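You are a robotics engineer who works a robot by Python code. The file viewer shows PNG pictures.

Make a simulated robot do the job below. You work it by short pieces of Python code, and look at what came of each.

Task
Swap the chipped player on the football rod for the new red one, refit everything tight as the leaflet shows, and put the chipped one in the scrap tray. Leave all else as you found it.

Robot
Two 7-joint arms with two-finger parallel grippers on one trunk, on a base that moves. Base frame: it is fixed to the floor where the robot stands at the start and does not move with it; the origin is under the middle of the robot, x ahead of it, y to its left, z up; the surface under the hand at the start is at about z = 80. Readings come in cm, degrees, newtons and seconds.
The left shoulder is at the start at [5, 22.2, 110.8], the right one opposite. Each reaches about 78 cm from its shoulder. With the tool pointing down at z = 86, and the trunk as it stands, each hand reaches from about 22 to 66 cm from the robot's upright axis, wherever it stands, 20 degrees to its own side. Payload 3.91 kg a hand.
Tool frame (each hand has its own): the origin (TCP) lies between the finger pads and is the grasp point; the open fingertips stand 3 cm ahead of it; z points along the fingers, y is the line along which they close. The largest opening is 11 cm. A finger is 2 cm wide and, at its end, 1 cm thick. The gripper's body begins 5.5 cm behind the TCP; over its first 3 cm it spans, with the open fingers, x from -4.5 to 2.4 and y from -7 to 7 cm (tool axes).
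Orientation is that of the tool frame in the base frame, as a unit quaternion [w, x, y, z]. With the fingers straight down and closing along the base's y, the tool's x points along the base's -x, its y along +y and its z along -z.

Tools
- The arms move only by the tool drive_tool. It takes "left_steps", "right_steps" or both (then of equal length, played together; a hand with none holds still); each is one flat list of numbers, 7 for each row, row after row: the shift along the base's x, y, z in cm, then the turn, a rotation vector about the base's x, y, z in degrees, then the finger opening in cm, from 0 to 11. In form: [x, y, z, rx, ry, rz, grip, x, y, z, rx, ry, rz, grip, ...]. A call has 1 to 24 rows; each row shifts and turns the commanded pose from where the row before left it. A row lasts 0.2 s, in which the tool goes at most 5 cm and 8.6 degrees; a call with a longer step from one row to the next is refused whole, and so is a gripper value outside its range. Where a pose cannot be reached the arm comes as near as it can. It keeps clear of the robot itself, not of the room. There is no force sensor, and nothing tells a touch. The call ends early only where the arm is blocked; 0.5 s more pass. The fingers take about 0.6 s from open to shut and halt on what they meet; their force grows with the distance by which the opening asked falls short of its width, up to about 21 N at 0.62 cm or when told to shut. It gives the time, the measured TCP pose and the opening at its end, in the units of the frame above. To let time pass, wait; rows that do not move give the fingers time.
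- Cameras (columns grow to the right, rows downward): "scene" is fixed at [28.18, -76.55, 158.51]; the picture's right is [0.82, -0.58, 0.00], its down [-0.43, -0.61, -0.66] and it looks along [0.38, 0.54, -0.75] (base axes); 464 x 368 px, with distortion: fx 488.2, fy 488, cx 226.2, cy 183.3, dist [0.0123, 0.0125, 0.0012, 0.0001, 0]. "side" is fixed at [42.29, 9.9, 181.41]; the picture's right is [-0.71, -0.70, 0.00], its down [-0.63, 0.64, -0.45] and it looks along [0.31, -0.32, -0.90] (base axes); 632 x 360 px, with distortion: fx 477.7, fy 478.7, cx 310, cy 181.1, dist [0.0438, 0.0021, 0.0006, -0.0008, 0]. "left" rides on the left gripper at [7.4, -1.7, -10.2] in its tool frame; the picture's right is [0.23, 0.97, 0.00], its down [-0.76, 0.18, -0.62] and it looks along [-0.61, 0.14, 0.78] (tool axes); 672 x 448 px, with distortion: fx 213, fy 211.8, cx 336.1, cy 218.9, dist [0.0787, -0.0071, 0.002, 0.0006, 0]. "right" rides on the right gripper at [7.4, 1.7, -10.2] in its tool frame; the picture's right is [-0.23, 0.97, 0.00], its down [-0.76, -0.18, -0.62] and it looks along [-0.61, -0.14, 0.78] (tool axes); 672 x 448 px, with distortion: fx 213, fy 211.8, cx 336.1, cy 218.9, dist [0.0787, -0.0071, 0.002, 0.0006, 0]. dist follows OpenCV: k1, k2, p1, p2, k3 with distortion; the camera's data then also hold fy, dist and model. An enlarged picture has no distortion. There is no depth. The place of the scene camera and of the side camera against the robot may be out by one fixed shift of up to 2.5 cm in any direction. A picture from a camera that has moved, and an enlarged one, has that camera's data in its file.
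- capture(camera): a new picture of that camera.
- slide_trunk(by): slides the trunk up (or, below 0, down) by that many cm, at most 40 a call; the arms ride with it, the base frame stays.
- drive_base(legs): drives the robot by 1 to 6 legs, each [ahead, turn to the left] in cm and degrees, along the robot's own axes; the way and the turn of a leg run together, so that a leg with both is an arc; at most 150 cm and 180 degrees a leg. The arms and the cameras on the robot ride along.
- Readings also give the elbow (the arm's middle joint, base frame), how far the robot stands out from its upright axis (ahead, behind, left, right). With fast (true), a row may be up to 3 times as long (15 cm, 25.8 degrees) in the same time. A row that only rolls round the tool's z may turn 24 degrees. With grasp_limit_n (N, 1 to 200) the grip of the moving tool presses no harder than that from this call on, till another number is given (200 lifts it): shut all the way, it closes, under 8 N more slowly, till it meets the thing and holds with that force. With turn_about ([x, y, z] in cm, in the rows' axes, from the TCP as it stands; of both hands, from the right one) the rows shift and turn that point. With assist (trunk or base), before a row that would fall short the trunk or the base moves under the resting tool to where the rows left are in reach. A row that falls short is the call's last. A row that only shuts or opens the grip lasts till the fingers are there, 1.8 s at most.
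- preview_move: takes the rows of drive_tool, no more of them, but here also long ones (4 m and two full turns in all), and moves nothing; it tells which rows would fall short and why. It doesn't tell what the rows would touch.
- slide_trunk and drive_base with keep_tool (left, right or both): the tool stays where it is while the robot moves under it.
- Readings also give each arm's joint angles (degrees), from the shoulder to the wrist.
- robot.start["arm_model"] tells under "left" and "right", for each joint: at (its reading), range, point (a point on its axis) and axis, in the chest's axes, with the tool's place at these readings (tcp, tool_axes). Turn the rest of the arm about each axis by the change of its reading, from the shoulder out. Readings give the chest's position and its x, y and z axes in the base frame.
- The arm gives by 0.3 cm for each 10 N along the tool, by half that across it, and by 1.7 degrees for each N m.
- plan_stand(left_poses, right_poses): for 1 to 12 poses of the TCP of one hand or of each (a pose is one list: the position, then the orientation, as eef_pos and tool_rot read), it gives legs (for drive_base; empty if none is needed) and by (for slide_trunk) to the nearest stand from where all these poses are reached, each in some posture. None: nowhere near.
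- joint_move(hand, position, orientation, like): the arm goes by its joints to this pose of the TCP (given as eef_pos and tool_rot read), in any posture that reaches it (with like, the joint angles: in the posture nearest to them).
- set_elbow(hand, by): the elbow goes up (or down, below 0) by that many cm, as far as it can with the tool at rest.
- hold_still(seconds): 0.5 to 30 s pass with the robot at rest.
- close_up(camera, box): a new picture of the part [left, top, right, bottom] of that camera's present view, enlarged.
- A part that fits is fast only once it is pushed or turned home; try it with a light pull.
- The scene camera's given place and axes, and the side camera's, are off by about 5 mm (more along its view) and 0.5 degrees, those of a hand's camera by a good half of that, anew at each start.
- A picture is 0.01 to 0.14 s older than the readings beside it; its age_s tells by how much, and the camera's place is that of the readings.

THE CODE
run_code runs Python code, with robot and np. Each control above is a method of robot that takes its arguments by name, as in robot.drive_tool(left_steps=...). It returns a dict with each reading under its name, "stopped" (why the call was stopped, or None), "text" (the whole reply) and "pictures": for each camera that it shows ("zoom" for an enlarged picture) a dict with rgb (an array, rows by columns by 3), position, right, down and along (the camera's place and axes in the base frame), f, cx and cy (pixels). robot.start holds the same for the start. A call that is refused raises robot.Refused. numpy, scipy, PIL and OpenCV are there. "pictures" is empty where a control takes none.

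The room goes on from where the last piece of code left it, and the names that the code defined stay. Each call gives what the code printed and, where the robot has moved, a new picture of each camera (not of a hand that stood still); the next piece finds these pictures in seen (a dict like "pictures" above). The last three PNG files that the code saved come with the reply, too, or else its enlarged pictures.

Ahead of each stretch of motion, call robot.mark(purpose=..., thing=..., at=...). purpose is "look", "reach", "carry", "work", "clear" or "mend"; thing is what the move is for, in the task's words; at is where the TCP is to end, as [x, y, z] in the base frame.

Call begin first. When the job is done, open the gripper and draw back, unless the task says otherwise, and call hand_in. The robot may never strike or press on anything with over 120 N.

Request:
begin()

```text
The code runs in /workdir/runs/start0.
time_s: 0.0
left_eef_pos: [40.34, 2.1, 109.45]
left_tool_rot: [0.0, -0.001, 1.0, 0.0]
left_grip_width: 11.03
left_joint angles: [107.9, 16.1, -78.9, 89.8, -72.2, 105.6, -102.2]
left_elbow: [32.59, 28.57, 120.09]
right_eef_pos: [36.78, -36.53, 100.82]
right_tool_rot: [0.0, 0.001, 1.0, 0.0]
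right_grip_width: 11.02
right_joint angles: [-17.2, 116.2, 19.5, 112.1, 113.5, -81.2, 28.6]
right_elbow: [10.84, -48.72, 123.64]
trunk travel left (down, up): [-35.0, 13.2]
robot x, y, heading: [-0.01, -0.11, -0.2]
stands out: [44.8, 29.3, 34.8, 55.9]
chest position: [-0.01, 0.04, 110.87]
chest axes: [[1.0, 0.0, 0.0], [0.0, 1.0, 0.0], [0.0, 0.0, 1.0]]
at 0 s; pictures: scene, right, left, side
```

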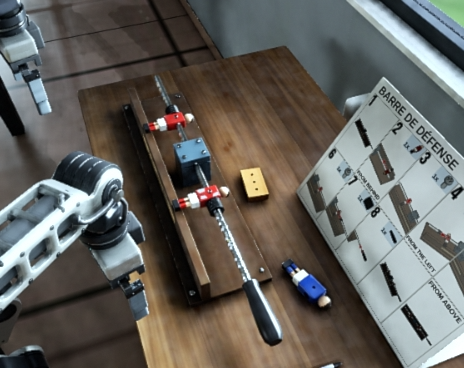

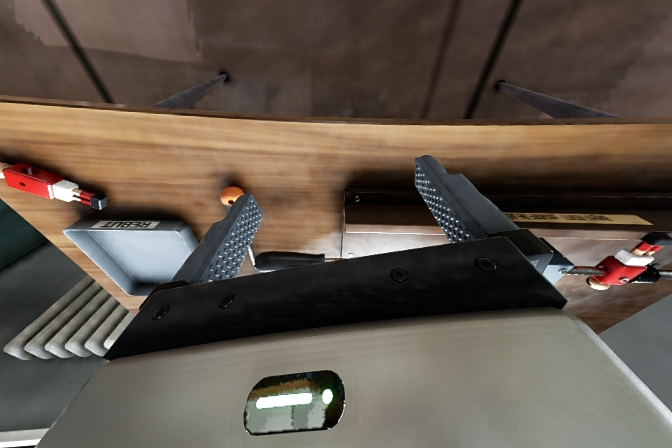

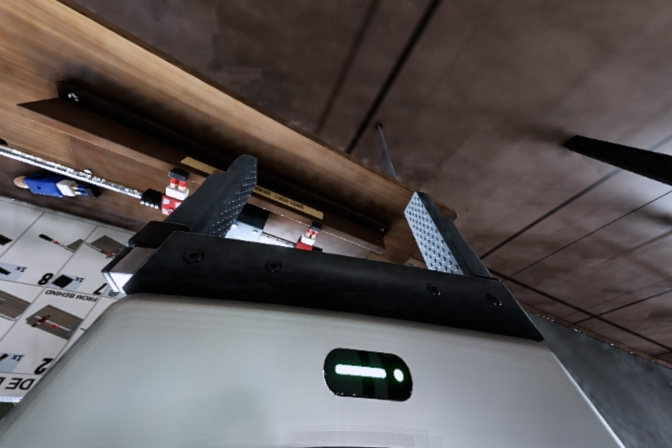

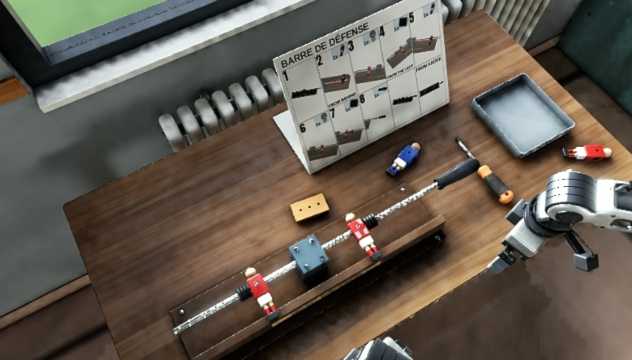

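```python
from PIL import Image
import json
print({k:v for k,v in robot.start.items() if k not in ('pictures','text')})
def zoom(cam, box, name=None):
    r=robot.close_up(camera=cam, box=box)
    p=r['pictures']['zoom']
    if name: Image.fromarray(p['rgb']).save(name+'.png')
    return p
z=zoom('side',[270,0,460,180],'a')
print(z['rgb'].shape, {k:v for k,v in z.items() if k!='rgb'})
z=zoom('scene',[290,70,464,368],'b')
```

```text
{'stopped': None, 'time_s': 0.0, 'left_eef_pos': [40.34, 2.1, 109.45], 'left_tool_rot': [0.0, -0.001, 1.0, 0.0], 'left_grip_width': 11.03, 'left_joint angles': [107.9, 16.1, -78.9, 89.8, -72.2, 105.6, -102.2], 'left_elbow': [32.59, 28.57, 120.09], 'right_eef_pos': [36.78, -36.53, 100.82], 'right_tool_rot': [0.0, 0.001, 1.0, 0.0], 'right_grip_width': 11.02, 'right_joint angles': [-17.2, 116.2, 19.5, 112.1, 113.5, -81.2, 28.6], 'right_elbow': [10.84, -48.72, 123.64], 'trunk travel left (down, up)': [-35.0, 13.2], 'robot x, y, heading': [-0.01, -0.11, -0.2], 'stands out': [44.8, 29.3, 34.8, 55.9], 'chest position': [-0.01, 0.04, 110.87], 'chest axes': [[1.0, 0.0, 0.0], [0.0, 1.0, 0.0], [0.0, 0.0, 1.0]], 'arm_model': {'left': {'at': [107.91, 16.14, -78.89, 89.77, -72.2, 105.56, -102.2], 'range': [[-66.0, 170.0], [-23.0, 147.0], [-147.0, 147.0], [2.0, 144.0], [-164.0, 164.0], [-115.0, 115.0], [-172.0, 172.0]], 'point': [[5.0, 15.78, 0.0], [5.0, 22.22, 0.0], [13.16, 24.71, 2.64], [32.6, 28.61, 9.32], [36.31, 20.5, 12.39], [40.3, 2.06, 17.64], [40.3, 2.06, 12.14]], 'axis': [[0.0, -1.0, 0.0], [-0.3075, 0.0, 0.9516], [-0.914, -0.2781, -0.2953], [0.3527, -0.1851, -0.9173], [-0.204, 0.9415, -0.2684], [0.9773, 0.2117, -0.0002], [0.0001, 0.0003, 1.0]], 'slides': [False, False, False, False, False, False, False], 'tcp': [40.3, 2.06, -1.36], 'tool_axes': [[-1.0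, -0.0004, 0.0001], [-0.0004, 1.0, -0.0003], [-0.0001, -0.0003, -1.0]]}, 'right': {'at': [-17.23, 116.22, 19.49, 112.05, 113.47, -81.23, 28.61], 'range': [[-66.0, 170.0], [-23.0, 147.0], [-147.0, 147.0], [2.0, 144.0], [-164.0, 164.0], [-115.0, 115.0], [-172.0, 172.0]], 'point': [[5.0, -15.78, 0.0], [5.0, -22.22, 0.0], [6.17, -30.23, 3.77], [10.87, -48.63, 12.57], [19.85, -45.81, 11.96], [36.84, -36.54, 8.97], [36.84, -36.54, 3.47]], 'axis': [[0.0, -1.0, 0.0], [-0.9551, 0.0, 0.2963], [0.1309, -0.8971, 0.422], [-0.0682, 0.4165, 0.9066], [0.8675, 0.4735, -0.1523], [0.4791, -0.8778, 0.0], [0.0001, 0.0, -1.0]], 'slides': [False, False, False, False, False, False, False], 'tcp': [36.85, -36.54, -10.03], 'tool_axes': [[-1.0, -0.0003, -0.0001], [-0.0003, 1.0, 0.0], [0.0001, 0.0, -1.0]]}}}
(357, 632, 3) {'position': array([ 42.29,   9.9 , 181.41]), 'right': array([-0.7099, -0.7043,  0.    ]), 'down': array([-0.6307,  0.6357, -0.4451]), 'along': array([ 0.3134, -0.316 , -0.8955]), 'f': 956.4, 'cx': 206.3, 'cy': 359.6, 'age_s': 0.041}
at 0 s; pictures: a.png, b.png
```

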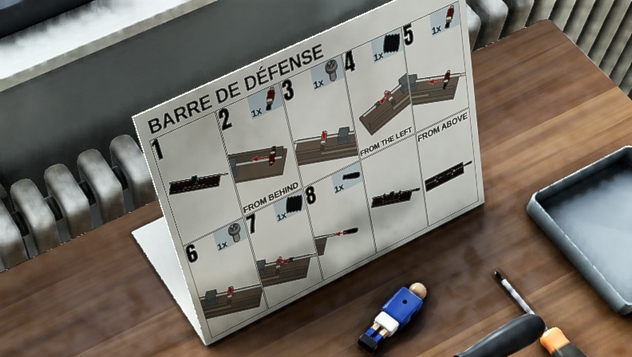

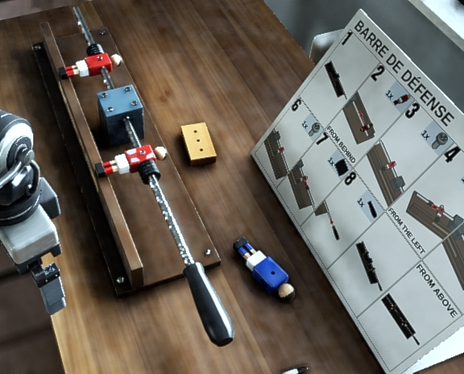

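```python
z=zoom('side',[275,50,365,100],'a')
z=zoom('side',[350,10,450,70],'b')
z=zoom('side',[295,100,395,175],'c')
```

```text
at 0 s; pictures: a.png, b.png, c.png
```

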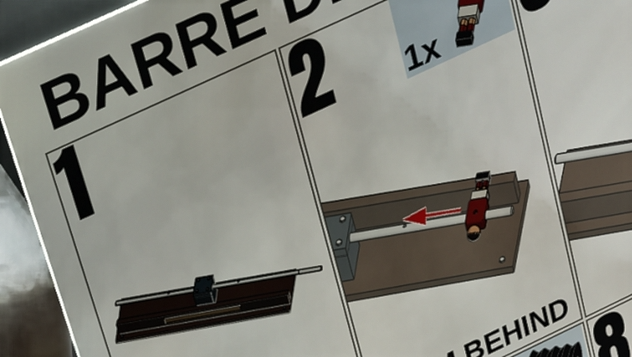

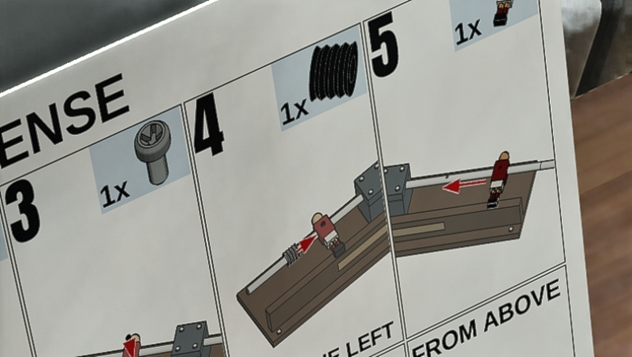

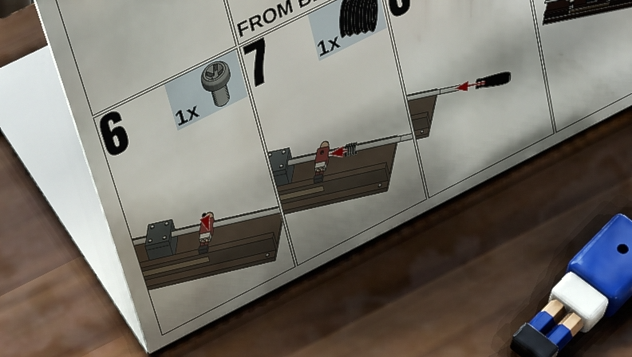

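```python
z=zoom('side',[325,190,415,270],'a')
z=zoom('side',[220,255,310,325],'b')
z=zoom('side',[420,130,530,210],'c')
```

```text
at 0 s; pictures: a.png, b.png, c.png
```

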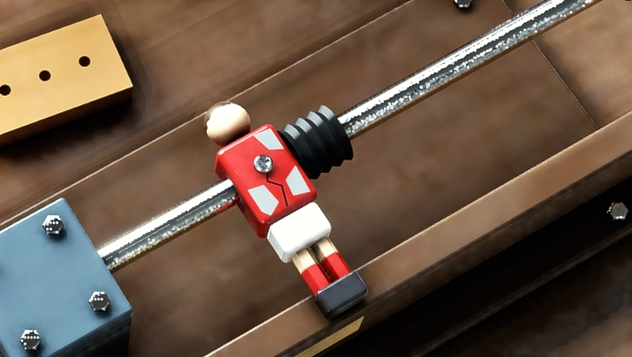

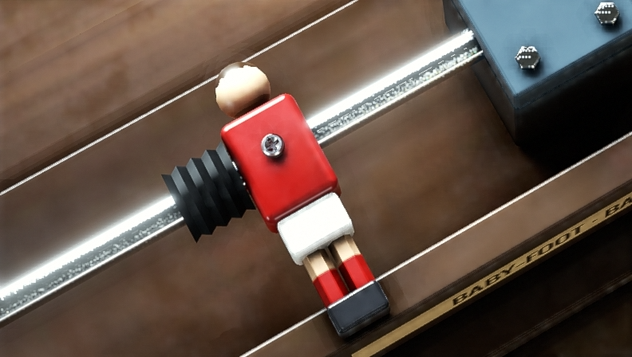

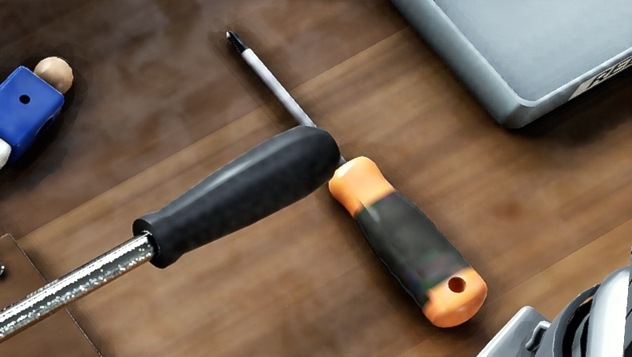

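```python
z=zoom('scene',[165,170,245,233],'a')
z=zoom('scene',[130,90,210,153],'b')
z=zoom('scene',[215,260,345,368],'c')
```

```text
at 0 s; pictures: a.png, b.png, c.png
```

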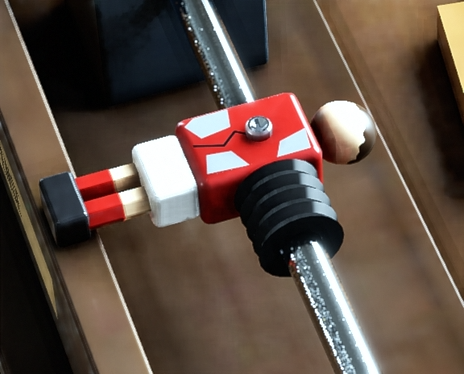

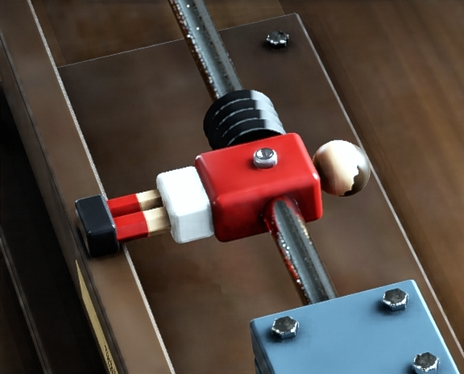

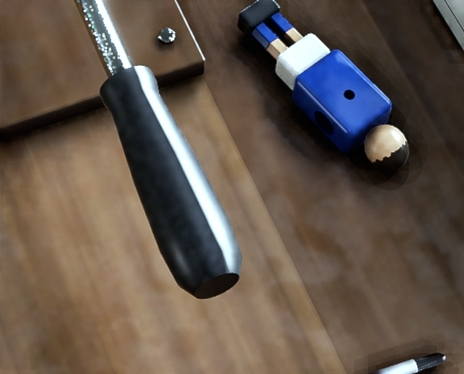

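```python
z=zoom('side',[545,125,630,180],'a')
z=zoom('side',[275,180,345,235],'b')
z=zoom('right',[0,140,280,320],'c')
```

```text
at 0 s; pictures: a.png, b.png, c.png
```

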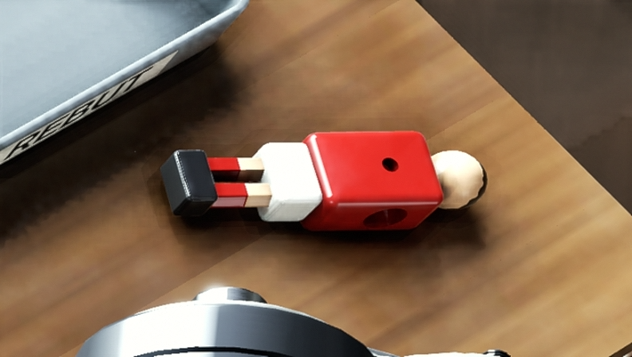

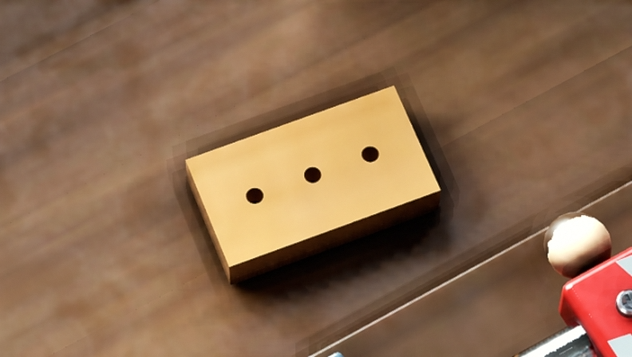

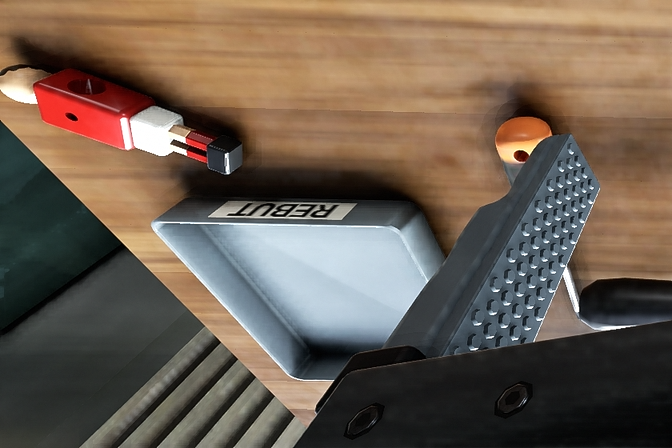

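```python
z=zoom('scene',[305,145,395,240],'a')
z=zoom('scene',[340,200,450,350],'b')
z=zoom('scene',[360,120,464,240],'c')
```

```text
at 0 s; pictures: a.png, b.png, c.png
```

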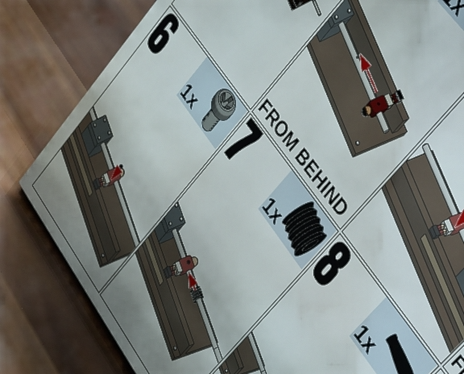

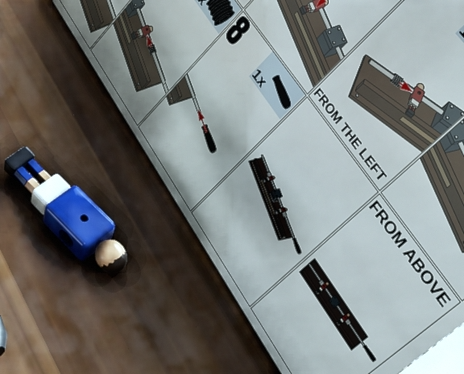

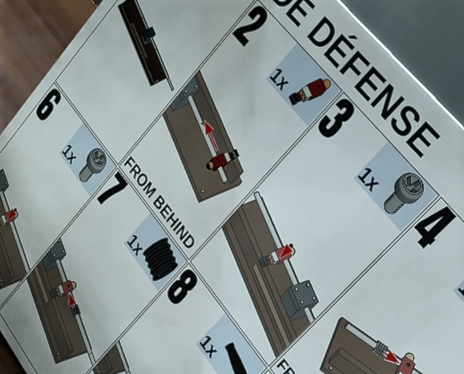

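```python
import cv2
from scipy.spatial.transform import Rotation as Rot
np.set_printoptions(precision=2, suppress=True, linewidth=150)
def ray(p,u,v):
    if p.get('dist') is not None:
        K=np.array([[p['f'],0,p['cx']],[0,p.get('fy',p['f']),p['cy']],[0,0,1.]])
        x,y=cv2.undistortPointsIter(np.array([[[u,v]]],float),K,np.array(p['dist'],float),None,None,(3,100,1e-9))[0,0]
    else:
        x=(u-p['cx'])/p['f']; y=(v-p['cy'])/p.get('fy',p['f'])
    d=np.array(p['along'])+x*np.array(p['right'])+y*np.array(p['down'])
    return np.array(p['position'],float), d/np.linalg.norm(d)
def proj(p,X):
    X=np.atleast_2d(np.array(X,float))-p['position']
    c=np.stack([X@p['right'],X@p['down'],X@p['along']],1)
    K=np.array([[p['f'],0,p['cx']],[0,p.get('fy',p['f']),p['cy']],[0,0,1.]])
    d=np.array(p['dist'],float) if p.get('dist') is not None else np.zeros(5)
    return cv2.projectPoints(c,np.zeros(3),np.zeros(3),K,d)[0][:,0]
def tri(*obs):
    A=np.zeros((3,3));b=np.zeros(3);rs=[ray(*o) for o in obs]
    for o,d in rs:
        M=np.eye(3)-np.outer(d,d);A+=M;b+=M@o
    X=np.linalg.solve(A,b)
    return X,[round(float(np.linalg.norm(np.cross(X-o,d))),2) for o,d in rs]
def onz(p,u,v,z):
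    o,d=ray(p,u,v); return o+d*(z-o[2])/d[2]
def onplane(p,u,v,ax,val):
    o,d=ray(p,u,v); return o+d*(val-o[ax])/d[ax]
S1=zoom('side',[325,190,415,270]); S2=zoom('side',[220,255,310,325]); S3=zoom('side',[420,130,530,210])
C1=zoom('scene',[165,170,245,233]); C2=zoom('scene',[130,90,210,153]); C3=zoom('scene',[215,260,345,368])
S4=zoom('side',[545,125,630,180]); S5=zoom('side',[275,180,345,235]); R1=zoom('right',[0,140,280,320])
print('screw chipped',tri((S1,264,162),(C1,258,125)))
print('screw other',tri((S2,272,145),(C2,265,155)))
print('head chipped',tri((S1,228,122),(C1,343,132)))
print('head other',tri((S2,243,88),(C2,342,168)))
print('driver tip',tri((S3,228,33),(C3,446,358)))
print('blue hole',tri((S3,24,99),(C3,349,94)))
print('blue head',tri((S3,54,73),(C3,387,147)))
print('new hole',tri((S4,389,164),(R1,72,117)))
print('driver hole',tri((S3,457,285),(R1,521,156)))
print({k:(v if k!='rgb' else v.shape) for k,v in robot.start['pictures']['right'].items()})
z=zoom('scene',[110,260,170,330],'a')
z=zoom('side',[470,225,560,285],'b')
z=zoom('scene',[10,50,80,125],'c')
```

```text
screw chipped (array([ 61.21, -23.63,  85.72]), [0.33, 0.33])
screw other (array([67.74, -0.1 , 85.17]), [0.34, 0.34])
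head chipped (array([ 64.14, -24.47,  84.18]), [0.32, 0.32])
head other (array([70.68, -1.  , 83.67]), [0.32, 0.32])
driver tip (array([ 61.75, -61.74,  77.34]), [0.46, 0.46])
blue hole (array([ 66.68, -49.07,  79.32]), [0.39, 0.39])
blue head (array([ 66.78, -52.15,  78.24]), [0.35, 0.35])
new hole (array([ 35.02, -75.36,  85.78]), [0.08, 0.08])
driver hole (array([ 42.9 , -52.69,  85.58]), [0.47, 0.47])
{'position': array([ 29.6 , -34.82, 111.04]), 'right': array([ 0.23,  0.97, -0.  ]), 'down': array([ 0.76, -0.18,  0.62]), 'along': array([ 0.61, -0.14, -0.78]), 'f': 213.0, 'cx': 336.1, 'cy': 218.9, 'fy': 211.8, 'dist': array([ 0.08, -0.01,  0.  ,  0.  ,  0.  ]), 'model': 'radial', 'age_s': 0.043, 'rgb': (448, 672, 3)}
at 0 s; pictures: a.png, b.png, c.png
```

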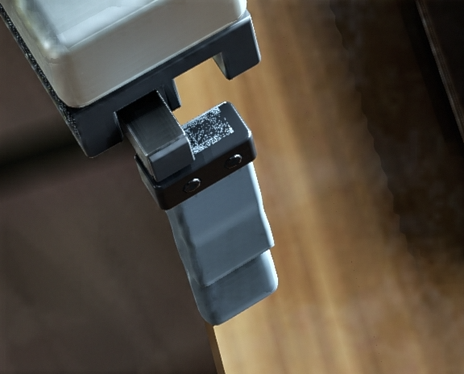

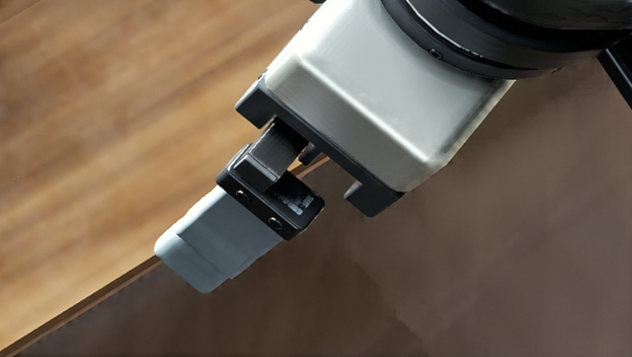

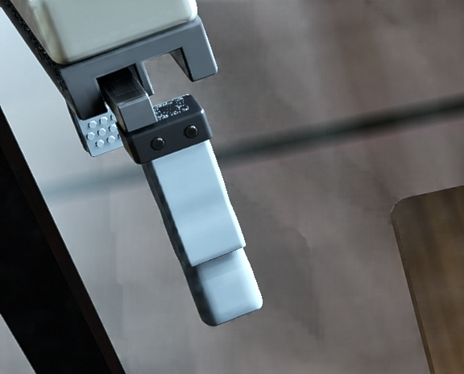

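```python
Ca=zoom('scene',[110,260,170,330]); Sb=zoom('side',[470,225,560,285]); Cc=zoom('scene',[10,50,80,125])
def tip(P,s):
    return np.array([[P[0]+dx,P[1]+s*6.5,P[2]-3] for dx in (-1,1)])
Rp=np.array(robot.start['right_eef_pos']);Lp=np.array(robot.start['left_eef_pos'])
print(proj(Ca,tip(Rp,-1)), 'obs (208,327),(280,288)')
print(proj(Sb,tip(Rp,1)), 'obs (203,296),(151,250)')
print(proj(Cc,tip(Lp,-1)), 'obs (205,328),(265,308)')
for p in (Ca,Sb,Cc): print(p['f'], np.linalg.norm(p['position']-Rp))
z=zoom('left',[0,60,340,290],'a')
z=zoom('right',[330,150,672,330],'b')
z=zoom('side',[330,320,430,360],'c')
```

```text
[[176.02 236.86]
 [245.35 195.9 ]] obs (208,327),(280,288)
[[195.7  274.33]
 [140.48 228.48]] obs (203,296),(151,250)
[[170.99 237.82]
 [227.7  216.42]] obs (205,328),(265,308)
2613.4 70.73681149161304
2862.7 93.17109583985797
2433.7 70.73681149161304
at 0 s; pictures: a.png, b.png, c.png
```

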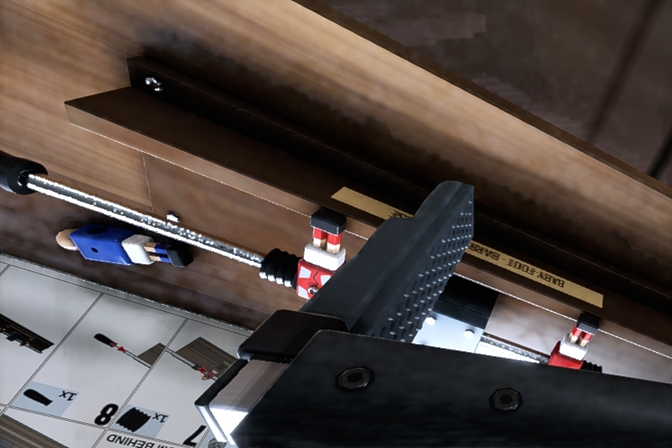

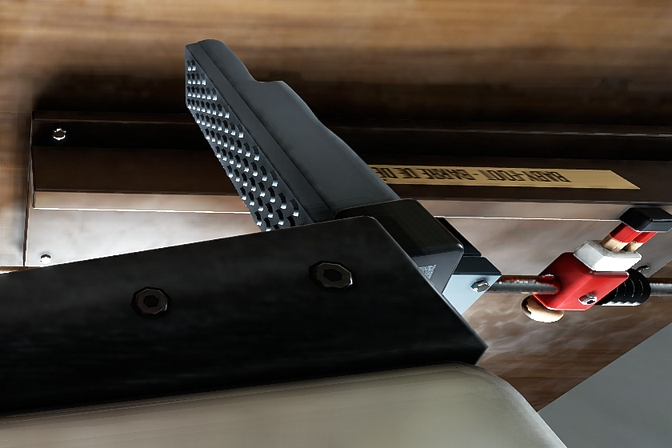

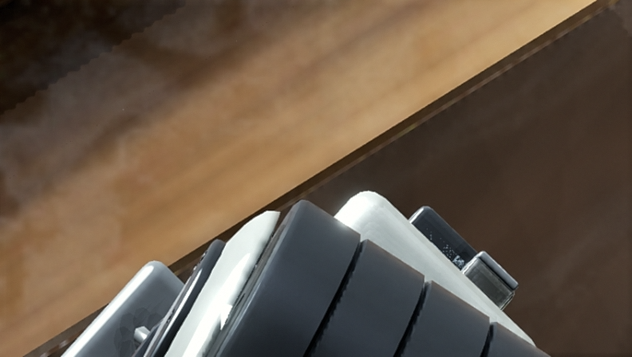

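```python
L2=zoom('left',[0,60,340,290]); R2=zoom('right',[330,150,672,330])
C4=zoom('scene',[175,250,280,320],'a'); S6=zoom('side',[385,170,465,250],'b'); C5=zoom('scene',[105,65,205,145],'c')
```

```text
at 0 s; pictures: a.png, b.png, c.png
```

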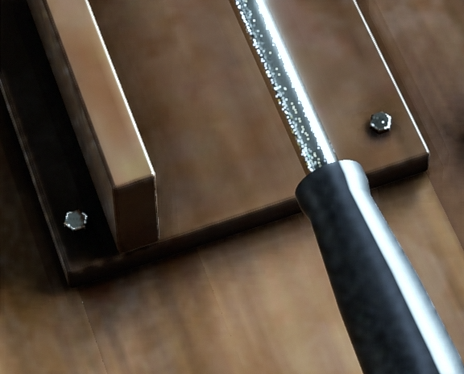

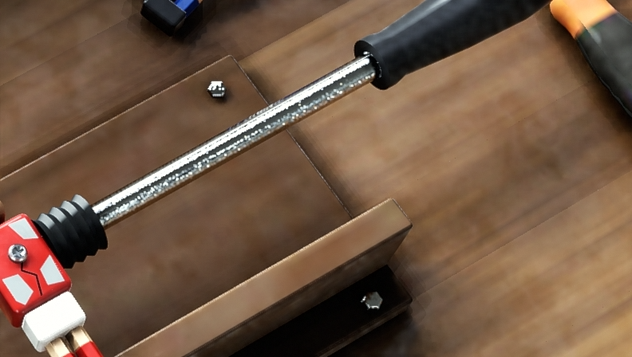

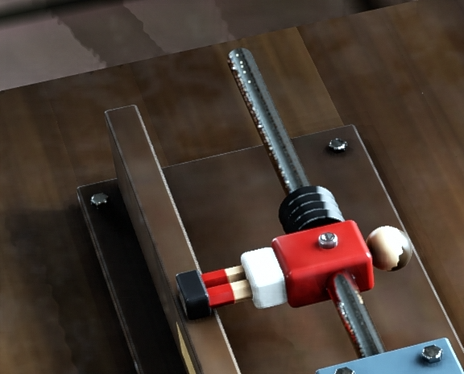

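```python
S7=zoom('side',[155,275,305,360],'a'); L3=zoom('left',[250,170,420,280],'b'); R3=zoom('right',[220,170,390,285],'c')
```

```text
at 0 s; pictures: a.png, b.png, c.png
```

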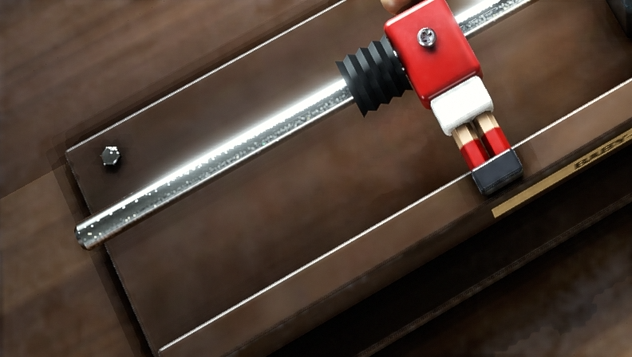

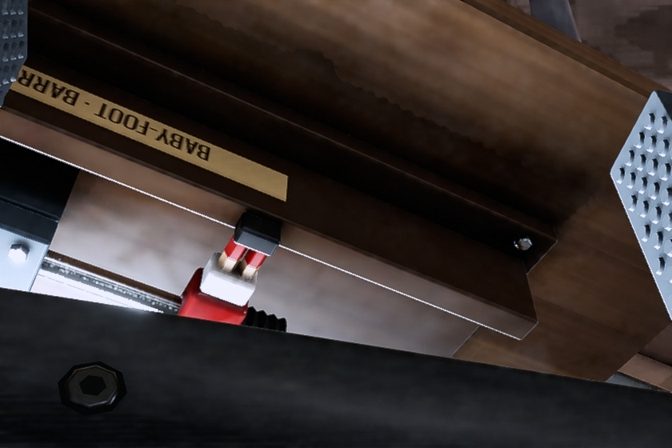

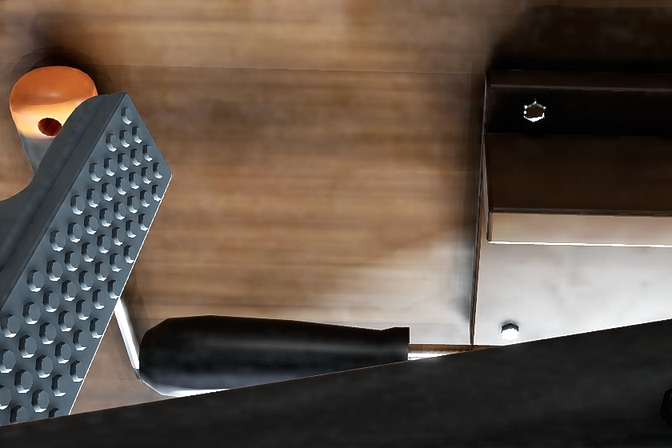

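```python
from scipy.optimize import least_squares
for p in (S1,S2,S3,S4,S5,S6,S7,Sb): p['cam']='side'
for p in (C1,C2,C3,C4,C5,Ca,Cc): p['cam']='scene'
for p in (R1,R2,R3): p['cam']='right'
for p in (L2,L3): p['cam']='left'
CAL={c:np.zeros(6) for c in ('scene','side','left','right')}
def cor(p,cal=None):
    cal=CAL if cal is None else cal
    c=cal[p['cam']]
    R=np.stack([p['right'],p['down'],p['along']],1)
    u,_,vt=np.linalg.svd(R); R=u@vt
    R2_=R@Rot.from_rotvec(np.radians(c[3:])).as_matrix()
    q={k:v for k,v in p.items()}
    q['position']=np.array(p['position'])+R@c[:3]; q['right'],q['down'],q['along']=R2_.T
    return q
def zoom(cam, box, name=None):
    r=robot.close_up(camera=cam, box=[int(round(b)) for b in box])
    p=r['pictures']['zoom']; p['cam']=cam
    if name: Image.fromarray(p['rgb']).save(name+'.png')
    return p
OBS={
'screwC':[(S1,264,162),(C1,258,125)],
'screwO':[(S2,272,145),(C2,265,155),(R2,589,299)],
'headC':[(S1,228,122),(C1,343,132)],
'headO':[(S2,243,88),(C2,342,168)],
'dtip':[(S3,228,33),(C3,446,358)],
'bluehole':[(S3,24,99),(C3,349,94),(L2,100,249)],
'newhole':[(S4,389,164),(R1,72,117)],
'dhole':[(S3,457,285),(R3,50,127)],
'boltNR':[(C4,76,219),(S6,372,300),(R3,535,112),(L2,152,84)],
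'boltFR':[(C4,380,121),(S6,216,88),(R3,510,330),(L2,174,217)],
'boltNL':[(C5,99,199),(L3,523,244)],
'boltFL':[(C5,338,144),(S7,110,155)],
'railRN':[(C4,113,187),(S6,411,225),(R3,490,213),(L2,65,102)],
'railRF':[(C4,155,175),(S6,391,198),(R3,490,242),(L2,68,123)],
'railLN':[(C5,105,110),(L3,537,322)],
'railLF':[(C5,135,105),(L3,520,339),(S7,160,351)],
'plateFR':[(C4,428,152),(S6,232,55)],
'plateFL':[(C5,354,125),(S7,66,151)],
'labelLtop':[(S7,495,218),(L3,286,201),(R2,640,188)],
}
OBS['labelLtop']=[(L3,286,201),(R2,640,188)]
KNOWN=[]
for p,pts,uv in ((Ca,tip(Rp,-1),[(208,327),(280,288)]),(Sb,tip(Rp,1),[(203,296),(151,250)]),(Cc,tip(Lp,-1),[(205,328),(265,308)])):
    KNOWN.append((p,pts.mean(0),np.mean(uv,0),0.15))
cams=['scene','side','left','right']
def bundle(OBS,KNOWN,verbose=True,extra=None):
    names=list(OBS)
    X0=[tri(*[(cor(p),u,v) for p,u,v in OBS[n]])[0] for n in names]
    x0=np.concatenate([np.concatenate([CAL[c] for c in cams]),np.zeros(3),np.ravel(X0)])
    def res(x,det=False):
        cal={c:x[6*i:6*i+6] for i,c in enumerate(cams)}; sh=x[24:27]; P=dict(zip(names,x[27:].reshape(-1,3)))
        r=[];D={};cache={}
        def cc(p):
            if id(p) not in cache: cache[id(p)]=cor(p,cal)
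            return cache[id(p)]
        for n in names:
            for p,u,v in OBS[n]:
                q=cc(p); e=proj(q,P[n])[0]-(u,v); dist=np.linalg.norm(P[n]-q['position'])
                ecm=e/q['f']*dist
                s=np.hypot(1.5/q['f']*dist,0.04)
                r+=list(ecm/s); D.setdefault(n,[]).append(round(float(np.linalg.norm(ecm)),2))
        for p,X,uv,s in KNOWN:
            q=cc(p); e=(proj(q,X)[0]-uv)/q['f']*np.linalg.norm(X-q['position']); r+=list(e/s); D.setdefault('known',[]).append(round(float(np.linalg.norm(e)),2))
        for c in ('scene','side'):
            p=robot.start['pictures'][c]; R=np.stack([p['right'],p['down'],p['along']],1)
            r+=list((cal[c][:3]-R.T@sh)/np.array([.35,.35,.7]))+list(cal[c][3:]/.35)
        for c in ('left','right'): r+=list(cal[c][:3]/.2)+list(cal[c][3:]/.2)
        r+=list(sh/1.5)
        if extra: r+=list(extra(P))
        return (D,P,cal,sh) if det else np.array(r)
    s=least_squares(res,x0,loss='soft_l1',f_scale=2)
    D,P,cal,sh=res(s.x,True)
    if verbose:
        for n in names: print(n,P[n],D[n])
        print(D.get('known'),'shift',sh)
        for c in cams: print(c,cal[c])
    CAL.update(cal); return P
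def level(P):
    b=[P[n][2] for n in ('boltNR','boltFR','boltNL','boltFL')]; r=[P[n][2] for n in ('railRN','railRF','railLN','railLF')]
    return list((np.array(b)-np.mean(b))/.05)+list((np.array(r)-np.mean(r))/.05)+[(P['screwC'][2]-P['screwO'][2])/.05,(P['plateFR'][2]-P['plateFL'][2])/.05]
P=bundle(OBS,KNOWN,extra=level)
```

```text
screwC [ 61.38 -22.5   89.05] [0.03, 0.02]
screwO [67.61  0.66 89.04] [0.01, 0.03, 0.1]
headC [ 64.25 -23.34  87.59] [0.03, 0.02]
headO [70.51 -0.21 87.54] [0.0, 0.0]
dtip [ 62.04 -60.24  80.47] [0.06, 0.04]
bluehole [ 66.92 -47.63  82.37] [0.11, 0.03, 0.28]
newhole [ 35.53 -79.55  82.58] [0.0, 0.01]
dhole [ 43.89 -54.4   83.34] [0.03, 0.02]
boltNR [ 48.58 -35.58  81.93] [0.01, 0.02, 0.03, 0.11]
boltFR [ 61.57 -39.08  81.9 ] [0.01, 0.07, 0.07, 0.13]
boltNL [63.08 18.38 81.92] [0.03, 0.04]
boltFL [76.14 14.86 81.92] [0.0, 0.0]
railRN [ 49.34 -37.75  86.82] [0.08, 0.04, 0.12, 0.12]
railRF [ 50.89 -38.19  86.82] [0.04, 0.04, 0.06, 0.19]
railLN [64.58 18.92 86.82] [0.04, 0.04]
railLF [66.1  18.46 86.81] [0.03, 0.01, 0.01]
plateFR [ 62.38 -41.31  81.59] [0.04, 0.05]
plateFL [77.96 16.26 81.58] [0.05, 0.04]
labelLtop [60.42  3.76 85.29] [0.01, 0.03]
[0.04, 0.15, 0.05] shift [0.6  0.61 1.85]
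scene [ 0.14 -1.98 -1.04  0.5  -0.6   0.21]
side [-0.84 -0.81 -1.5   0.11 -0.04 -0.14]
left [ 0.   -0.03 -0.21 -0.02 -0.25  0.01]
right [ 0.15 -0.24  0.02  0.02  0.14  0.2 ]
at 0 s; pictures: none, as the robot has not moved
```

```python
from PIL import ImageDraw
ang=np.radians(15.05)
U=np.array([np.sin(ang),np.cos(ang),0]); W=np.array([np.cos(ang),-np.sin(ang),0]); Z=np.array([0,0,1.])
O=np.array([61.38,-22.5,87.55])
def J(w,u,z): return O+w*W+u*U+z*Z
def toJ(X): X=np.array(X)-O; return np.stack([X@W,X@U,X@Z],-1)
def rect(p,org,ea,eb,ar,br,sc=50,name=None,grid=1,corr=True):
    q=cor(p) if corr else p
    a=np.arange(ar[0],ar[1],np.sign(ar[1]-ar[0])/sc); b=np.arange(br[0],br[1],np.sign(br[1]-br[0])/sc)
    A,B=np.meshgrid(a,b); X=org+A[...,None]*ea+B[...,None]*eb
    Xc=X-q['position']; zc=Xc@q['along']; x=(Xc@q['right'])/zc; y=(Xc@q['down'])/zc
    if q.get('dist') is not None:
        k1,k2,p1,p2,k3=q['dist']; r2=x*x+y*y; f=1+k1*r2+k2*r2**2+k3*r2**3
        x,y=x*f+2*p1*x*y+p2*(r2+2*x*x), y*f+p1*(r2+2*y*y)+2*p2*x*y
    im=cv2.remap(np.ascontiguousarray(q['rgb']),(x*q['f']+q['cx']).astype('f4'),(y*q.get('fy',q['f'])+q['cy']).astype('f4'),cv2.INTER_CUBIC)
    I=Image.fromarray(im); d=ImageDraw.Draw(I,'RGBA')
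    if grid:
        for t in np.arange(np.ceil(min(ar)/grid)*grid,max(ar),grid):
            xx=abs(t-ar[0])*sc; d.line([(xx,0),(xx,I.size[1])],fill=(0,255,0,70)); d.text((xx+2,2),f'{t:g}',fill=(255,255,0,255))
        for t in np.arange(np.ceil(min(br)/grid)*grid,max(br),grid):
            yy=abs(t-br[0])*sc; d.line([(0,yy),(I.size[0],yy)],fill=(0,255,0,70)); d.text((2,yy+2),f'{t:g}',fill=(255,255,0,255))
    if name: I.save(name+'.png')
    return I
rect(S1,O,U,W,(9,-7),(5,-9),55,'a')
rect(S3,O,U,W,(-16,-34),(4,-4),55,'b')
rect(C3,O,U,W,(-16,-34),(4,-4),55,'c')
```

```text
at 0 s; pictures: a.png, b.png, c.png
```

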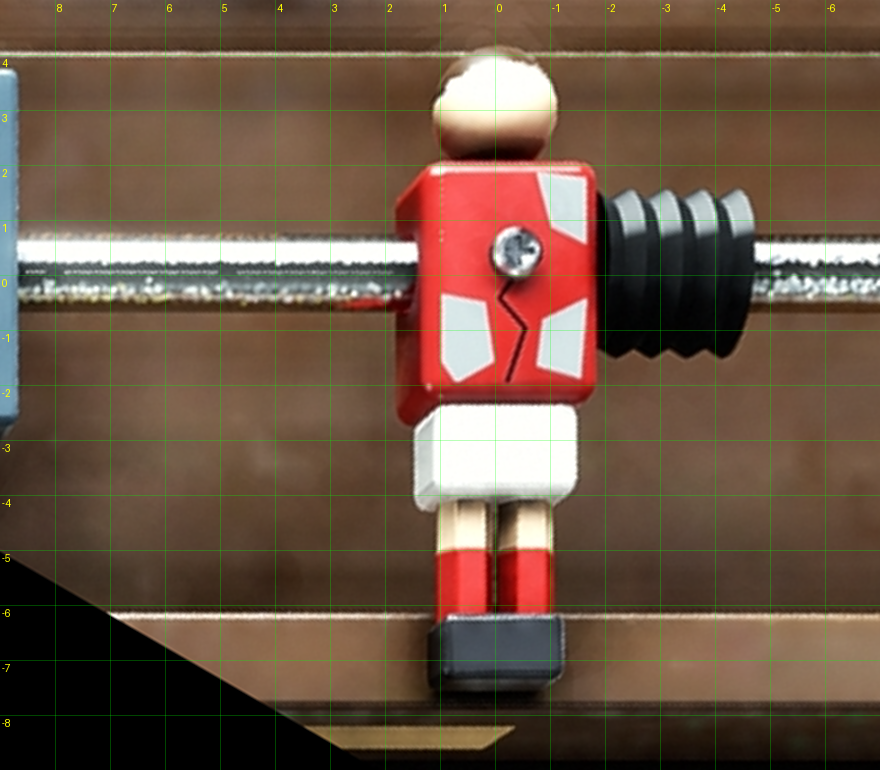

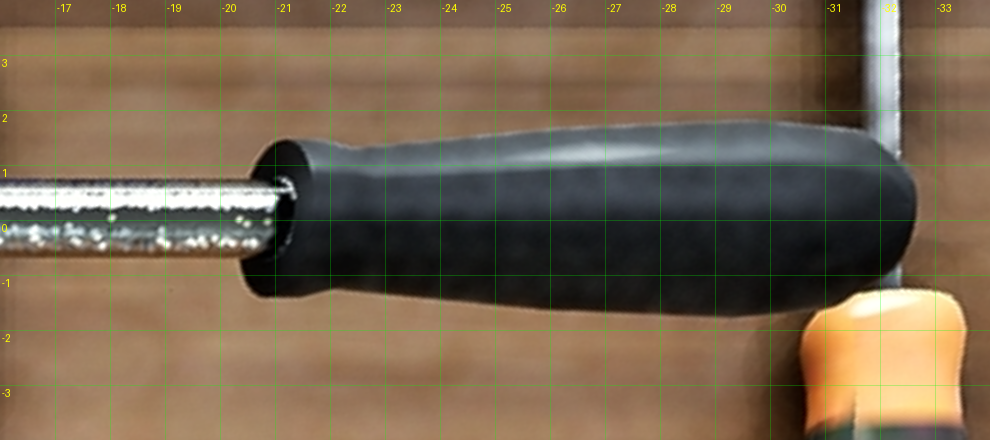

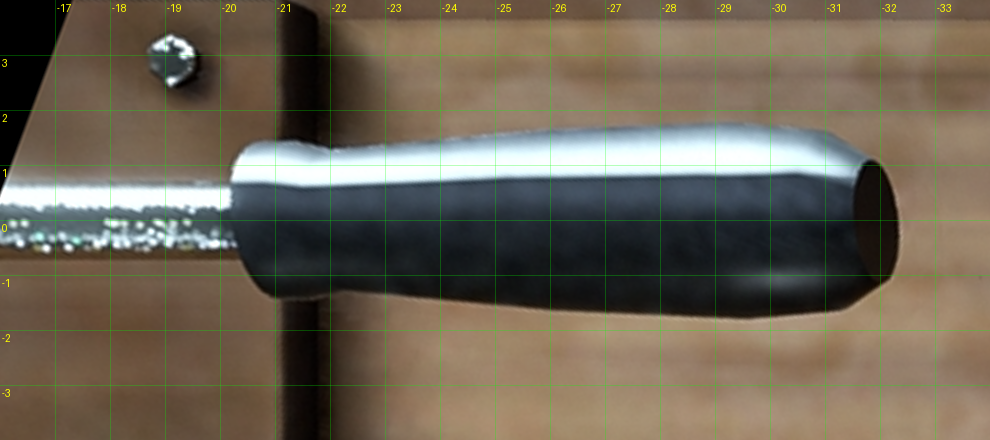

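```python
LA=zoom('scene',[335,215,385,270]); LB=zoom('side',[400,25,450,60]); LC=zoom('side',[345,108,395,138])
for n,p in zip('abc',(LA,LB,LC)):
    Image.fromarray(p['rgb']).resize((p['rgb'].shape[1]*2,p['rgb'].shape[0]*2),Image.BICUBIC).save(n+'.png')
```

```text
at 0 s; pictures: a.png, b.png, c.png
```

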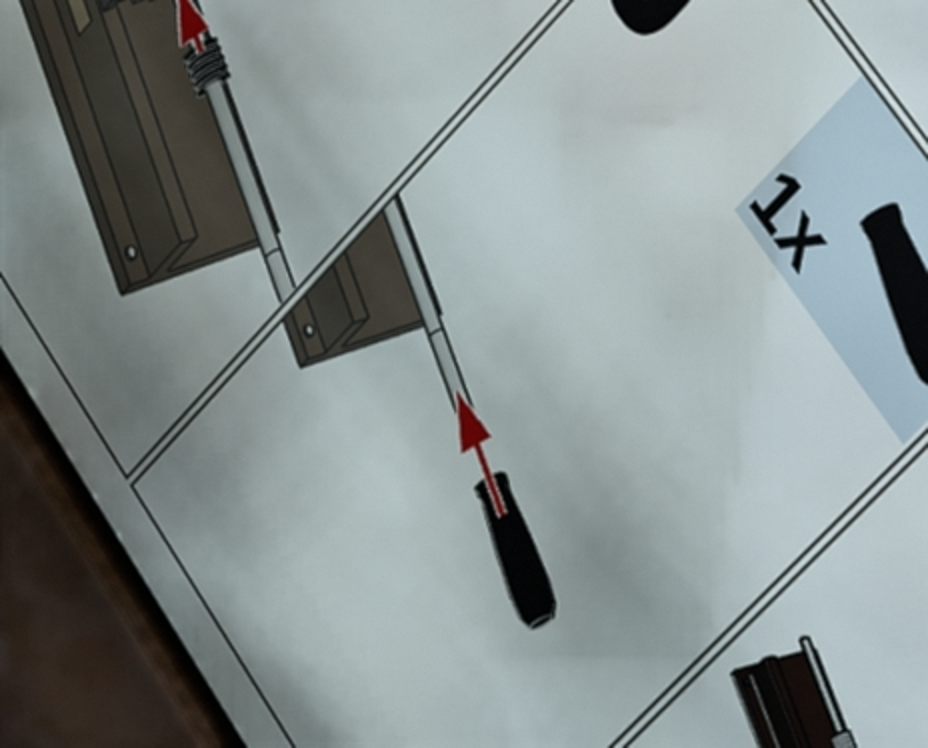

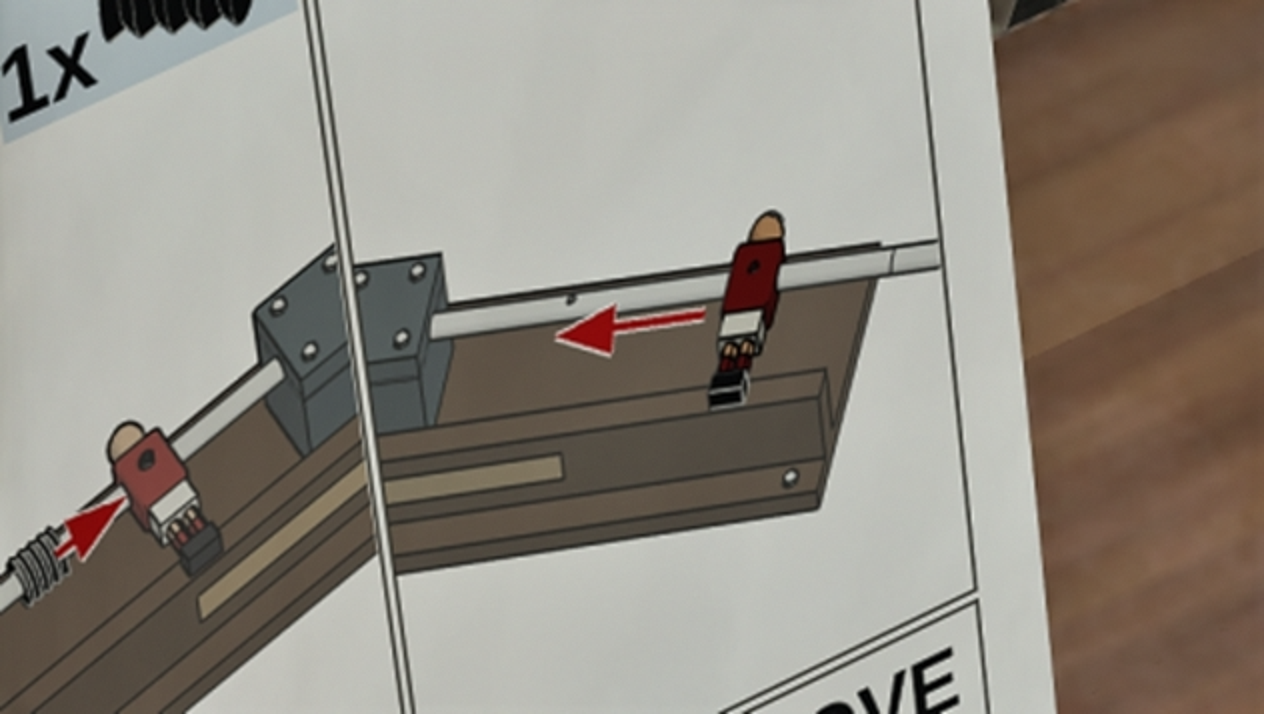

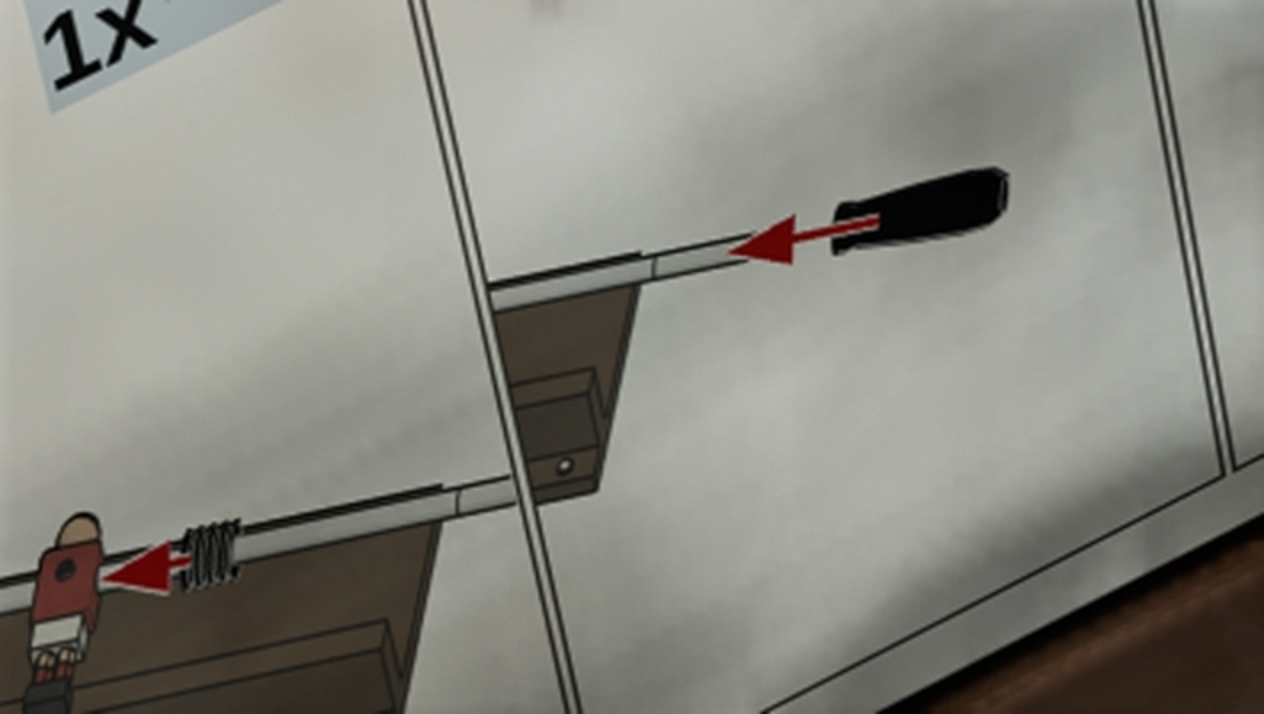

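```python
S0=dict(robot.start['pictures']['side']);S0['cam']='side'
C0=dict(robot.start['pictures']['scene']);C0['cam']='scene'
rect(S0,J(0,0,-7.55),U,W,(50,-80),(45,-25),9,'a',grid=5)
rect(S3,J(0,0,-6.05),U,W,(-22,-36),(13,-12),40,'b')
rect(S4,J(0,0,-5.0),U,W,(-52,-69),(0,-15),55,'c')
for n in P: print(n,toJ(P[n]))
print(toJ(cor(S0)['position']),toJ(cor(C0)['position']))
```

```text
screwC [ 0.  -0.   1.5]
screwO [ 0.01 23.99  1.49]
headC [ 2.99 -0.06  0.04]
headO [ 3.03 23.89 -0.01]
dtip [ 10.44 -36.27  -7.08]
bluehole [ 11.88 -22.83  -5.18]
newhole [-10.15 -61.8   -4.97]
dhole [ -8.61 -35.35  -4.21]
boltNR [ -8.96 -15.95  -5.62]
boltFR [  4.49 -15.96  -5.65]
boltNL [-8.97 39.92 -5.63]
boltFL [ 4.55 39.91 -5.63]
railRN [ -7.67 -17.85  -0.73]
railRF [ -6.06 -17.87  -0.73]
railLN [-7.67 40.83 -0.73]
railLF [-6.08 40.78 -0.74]
plateFR [  5.85 -17.91  -5.96]
plateFL [ 5.95 41.74 -5.97]
labelLtop [-7.75 25.11 -2.26]
[-26.38  27.03  95.56] [-17.62 -60.12  73.05]
at 0 s; pictures: a.png, b.png, c.png
```

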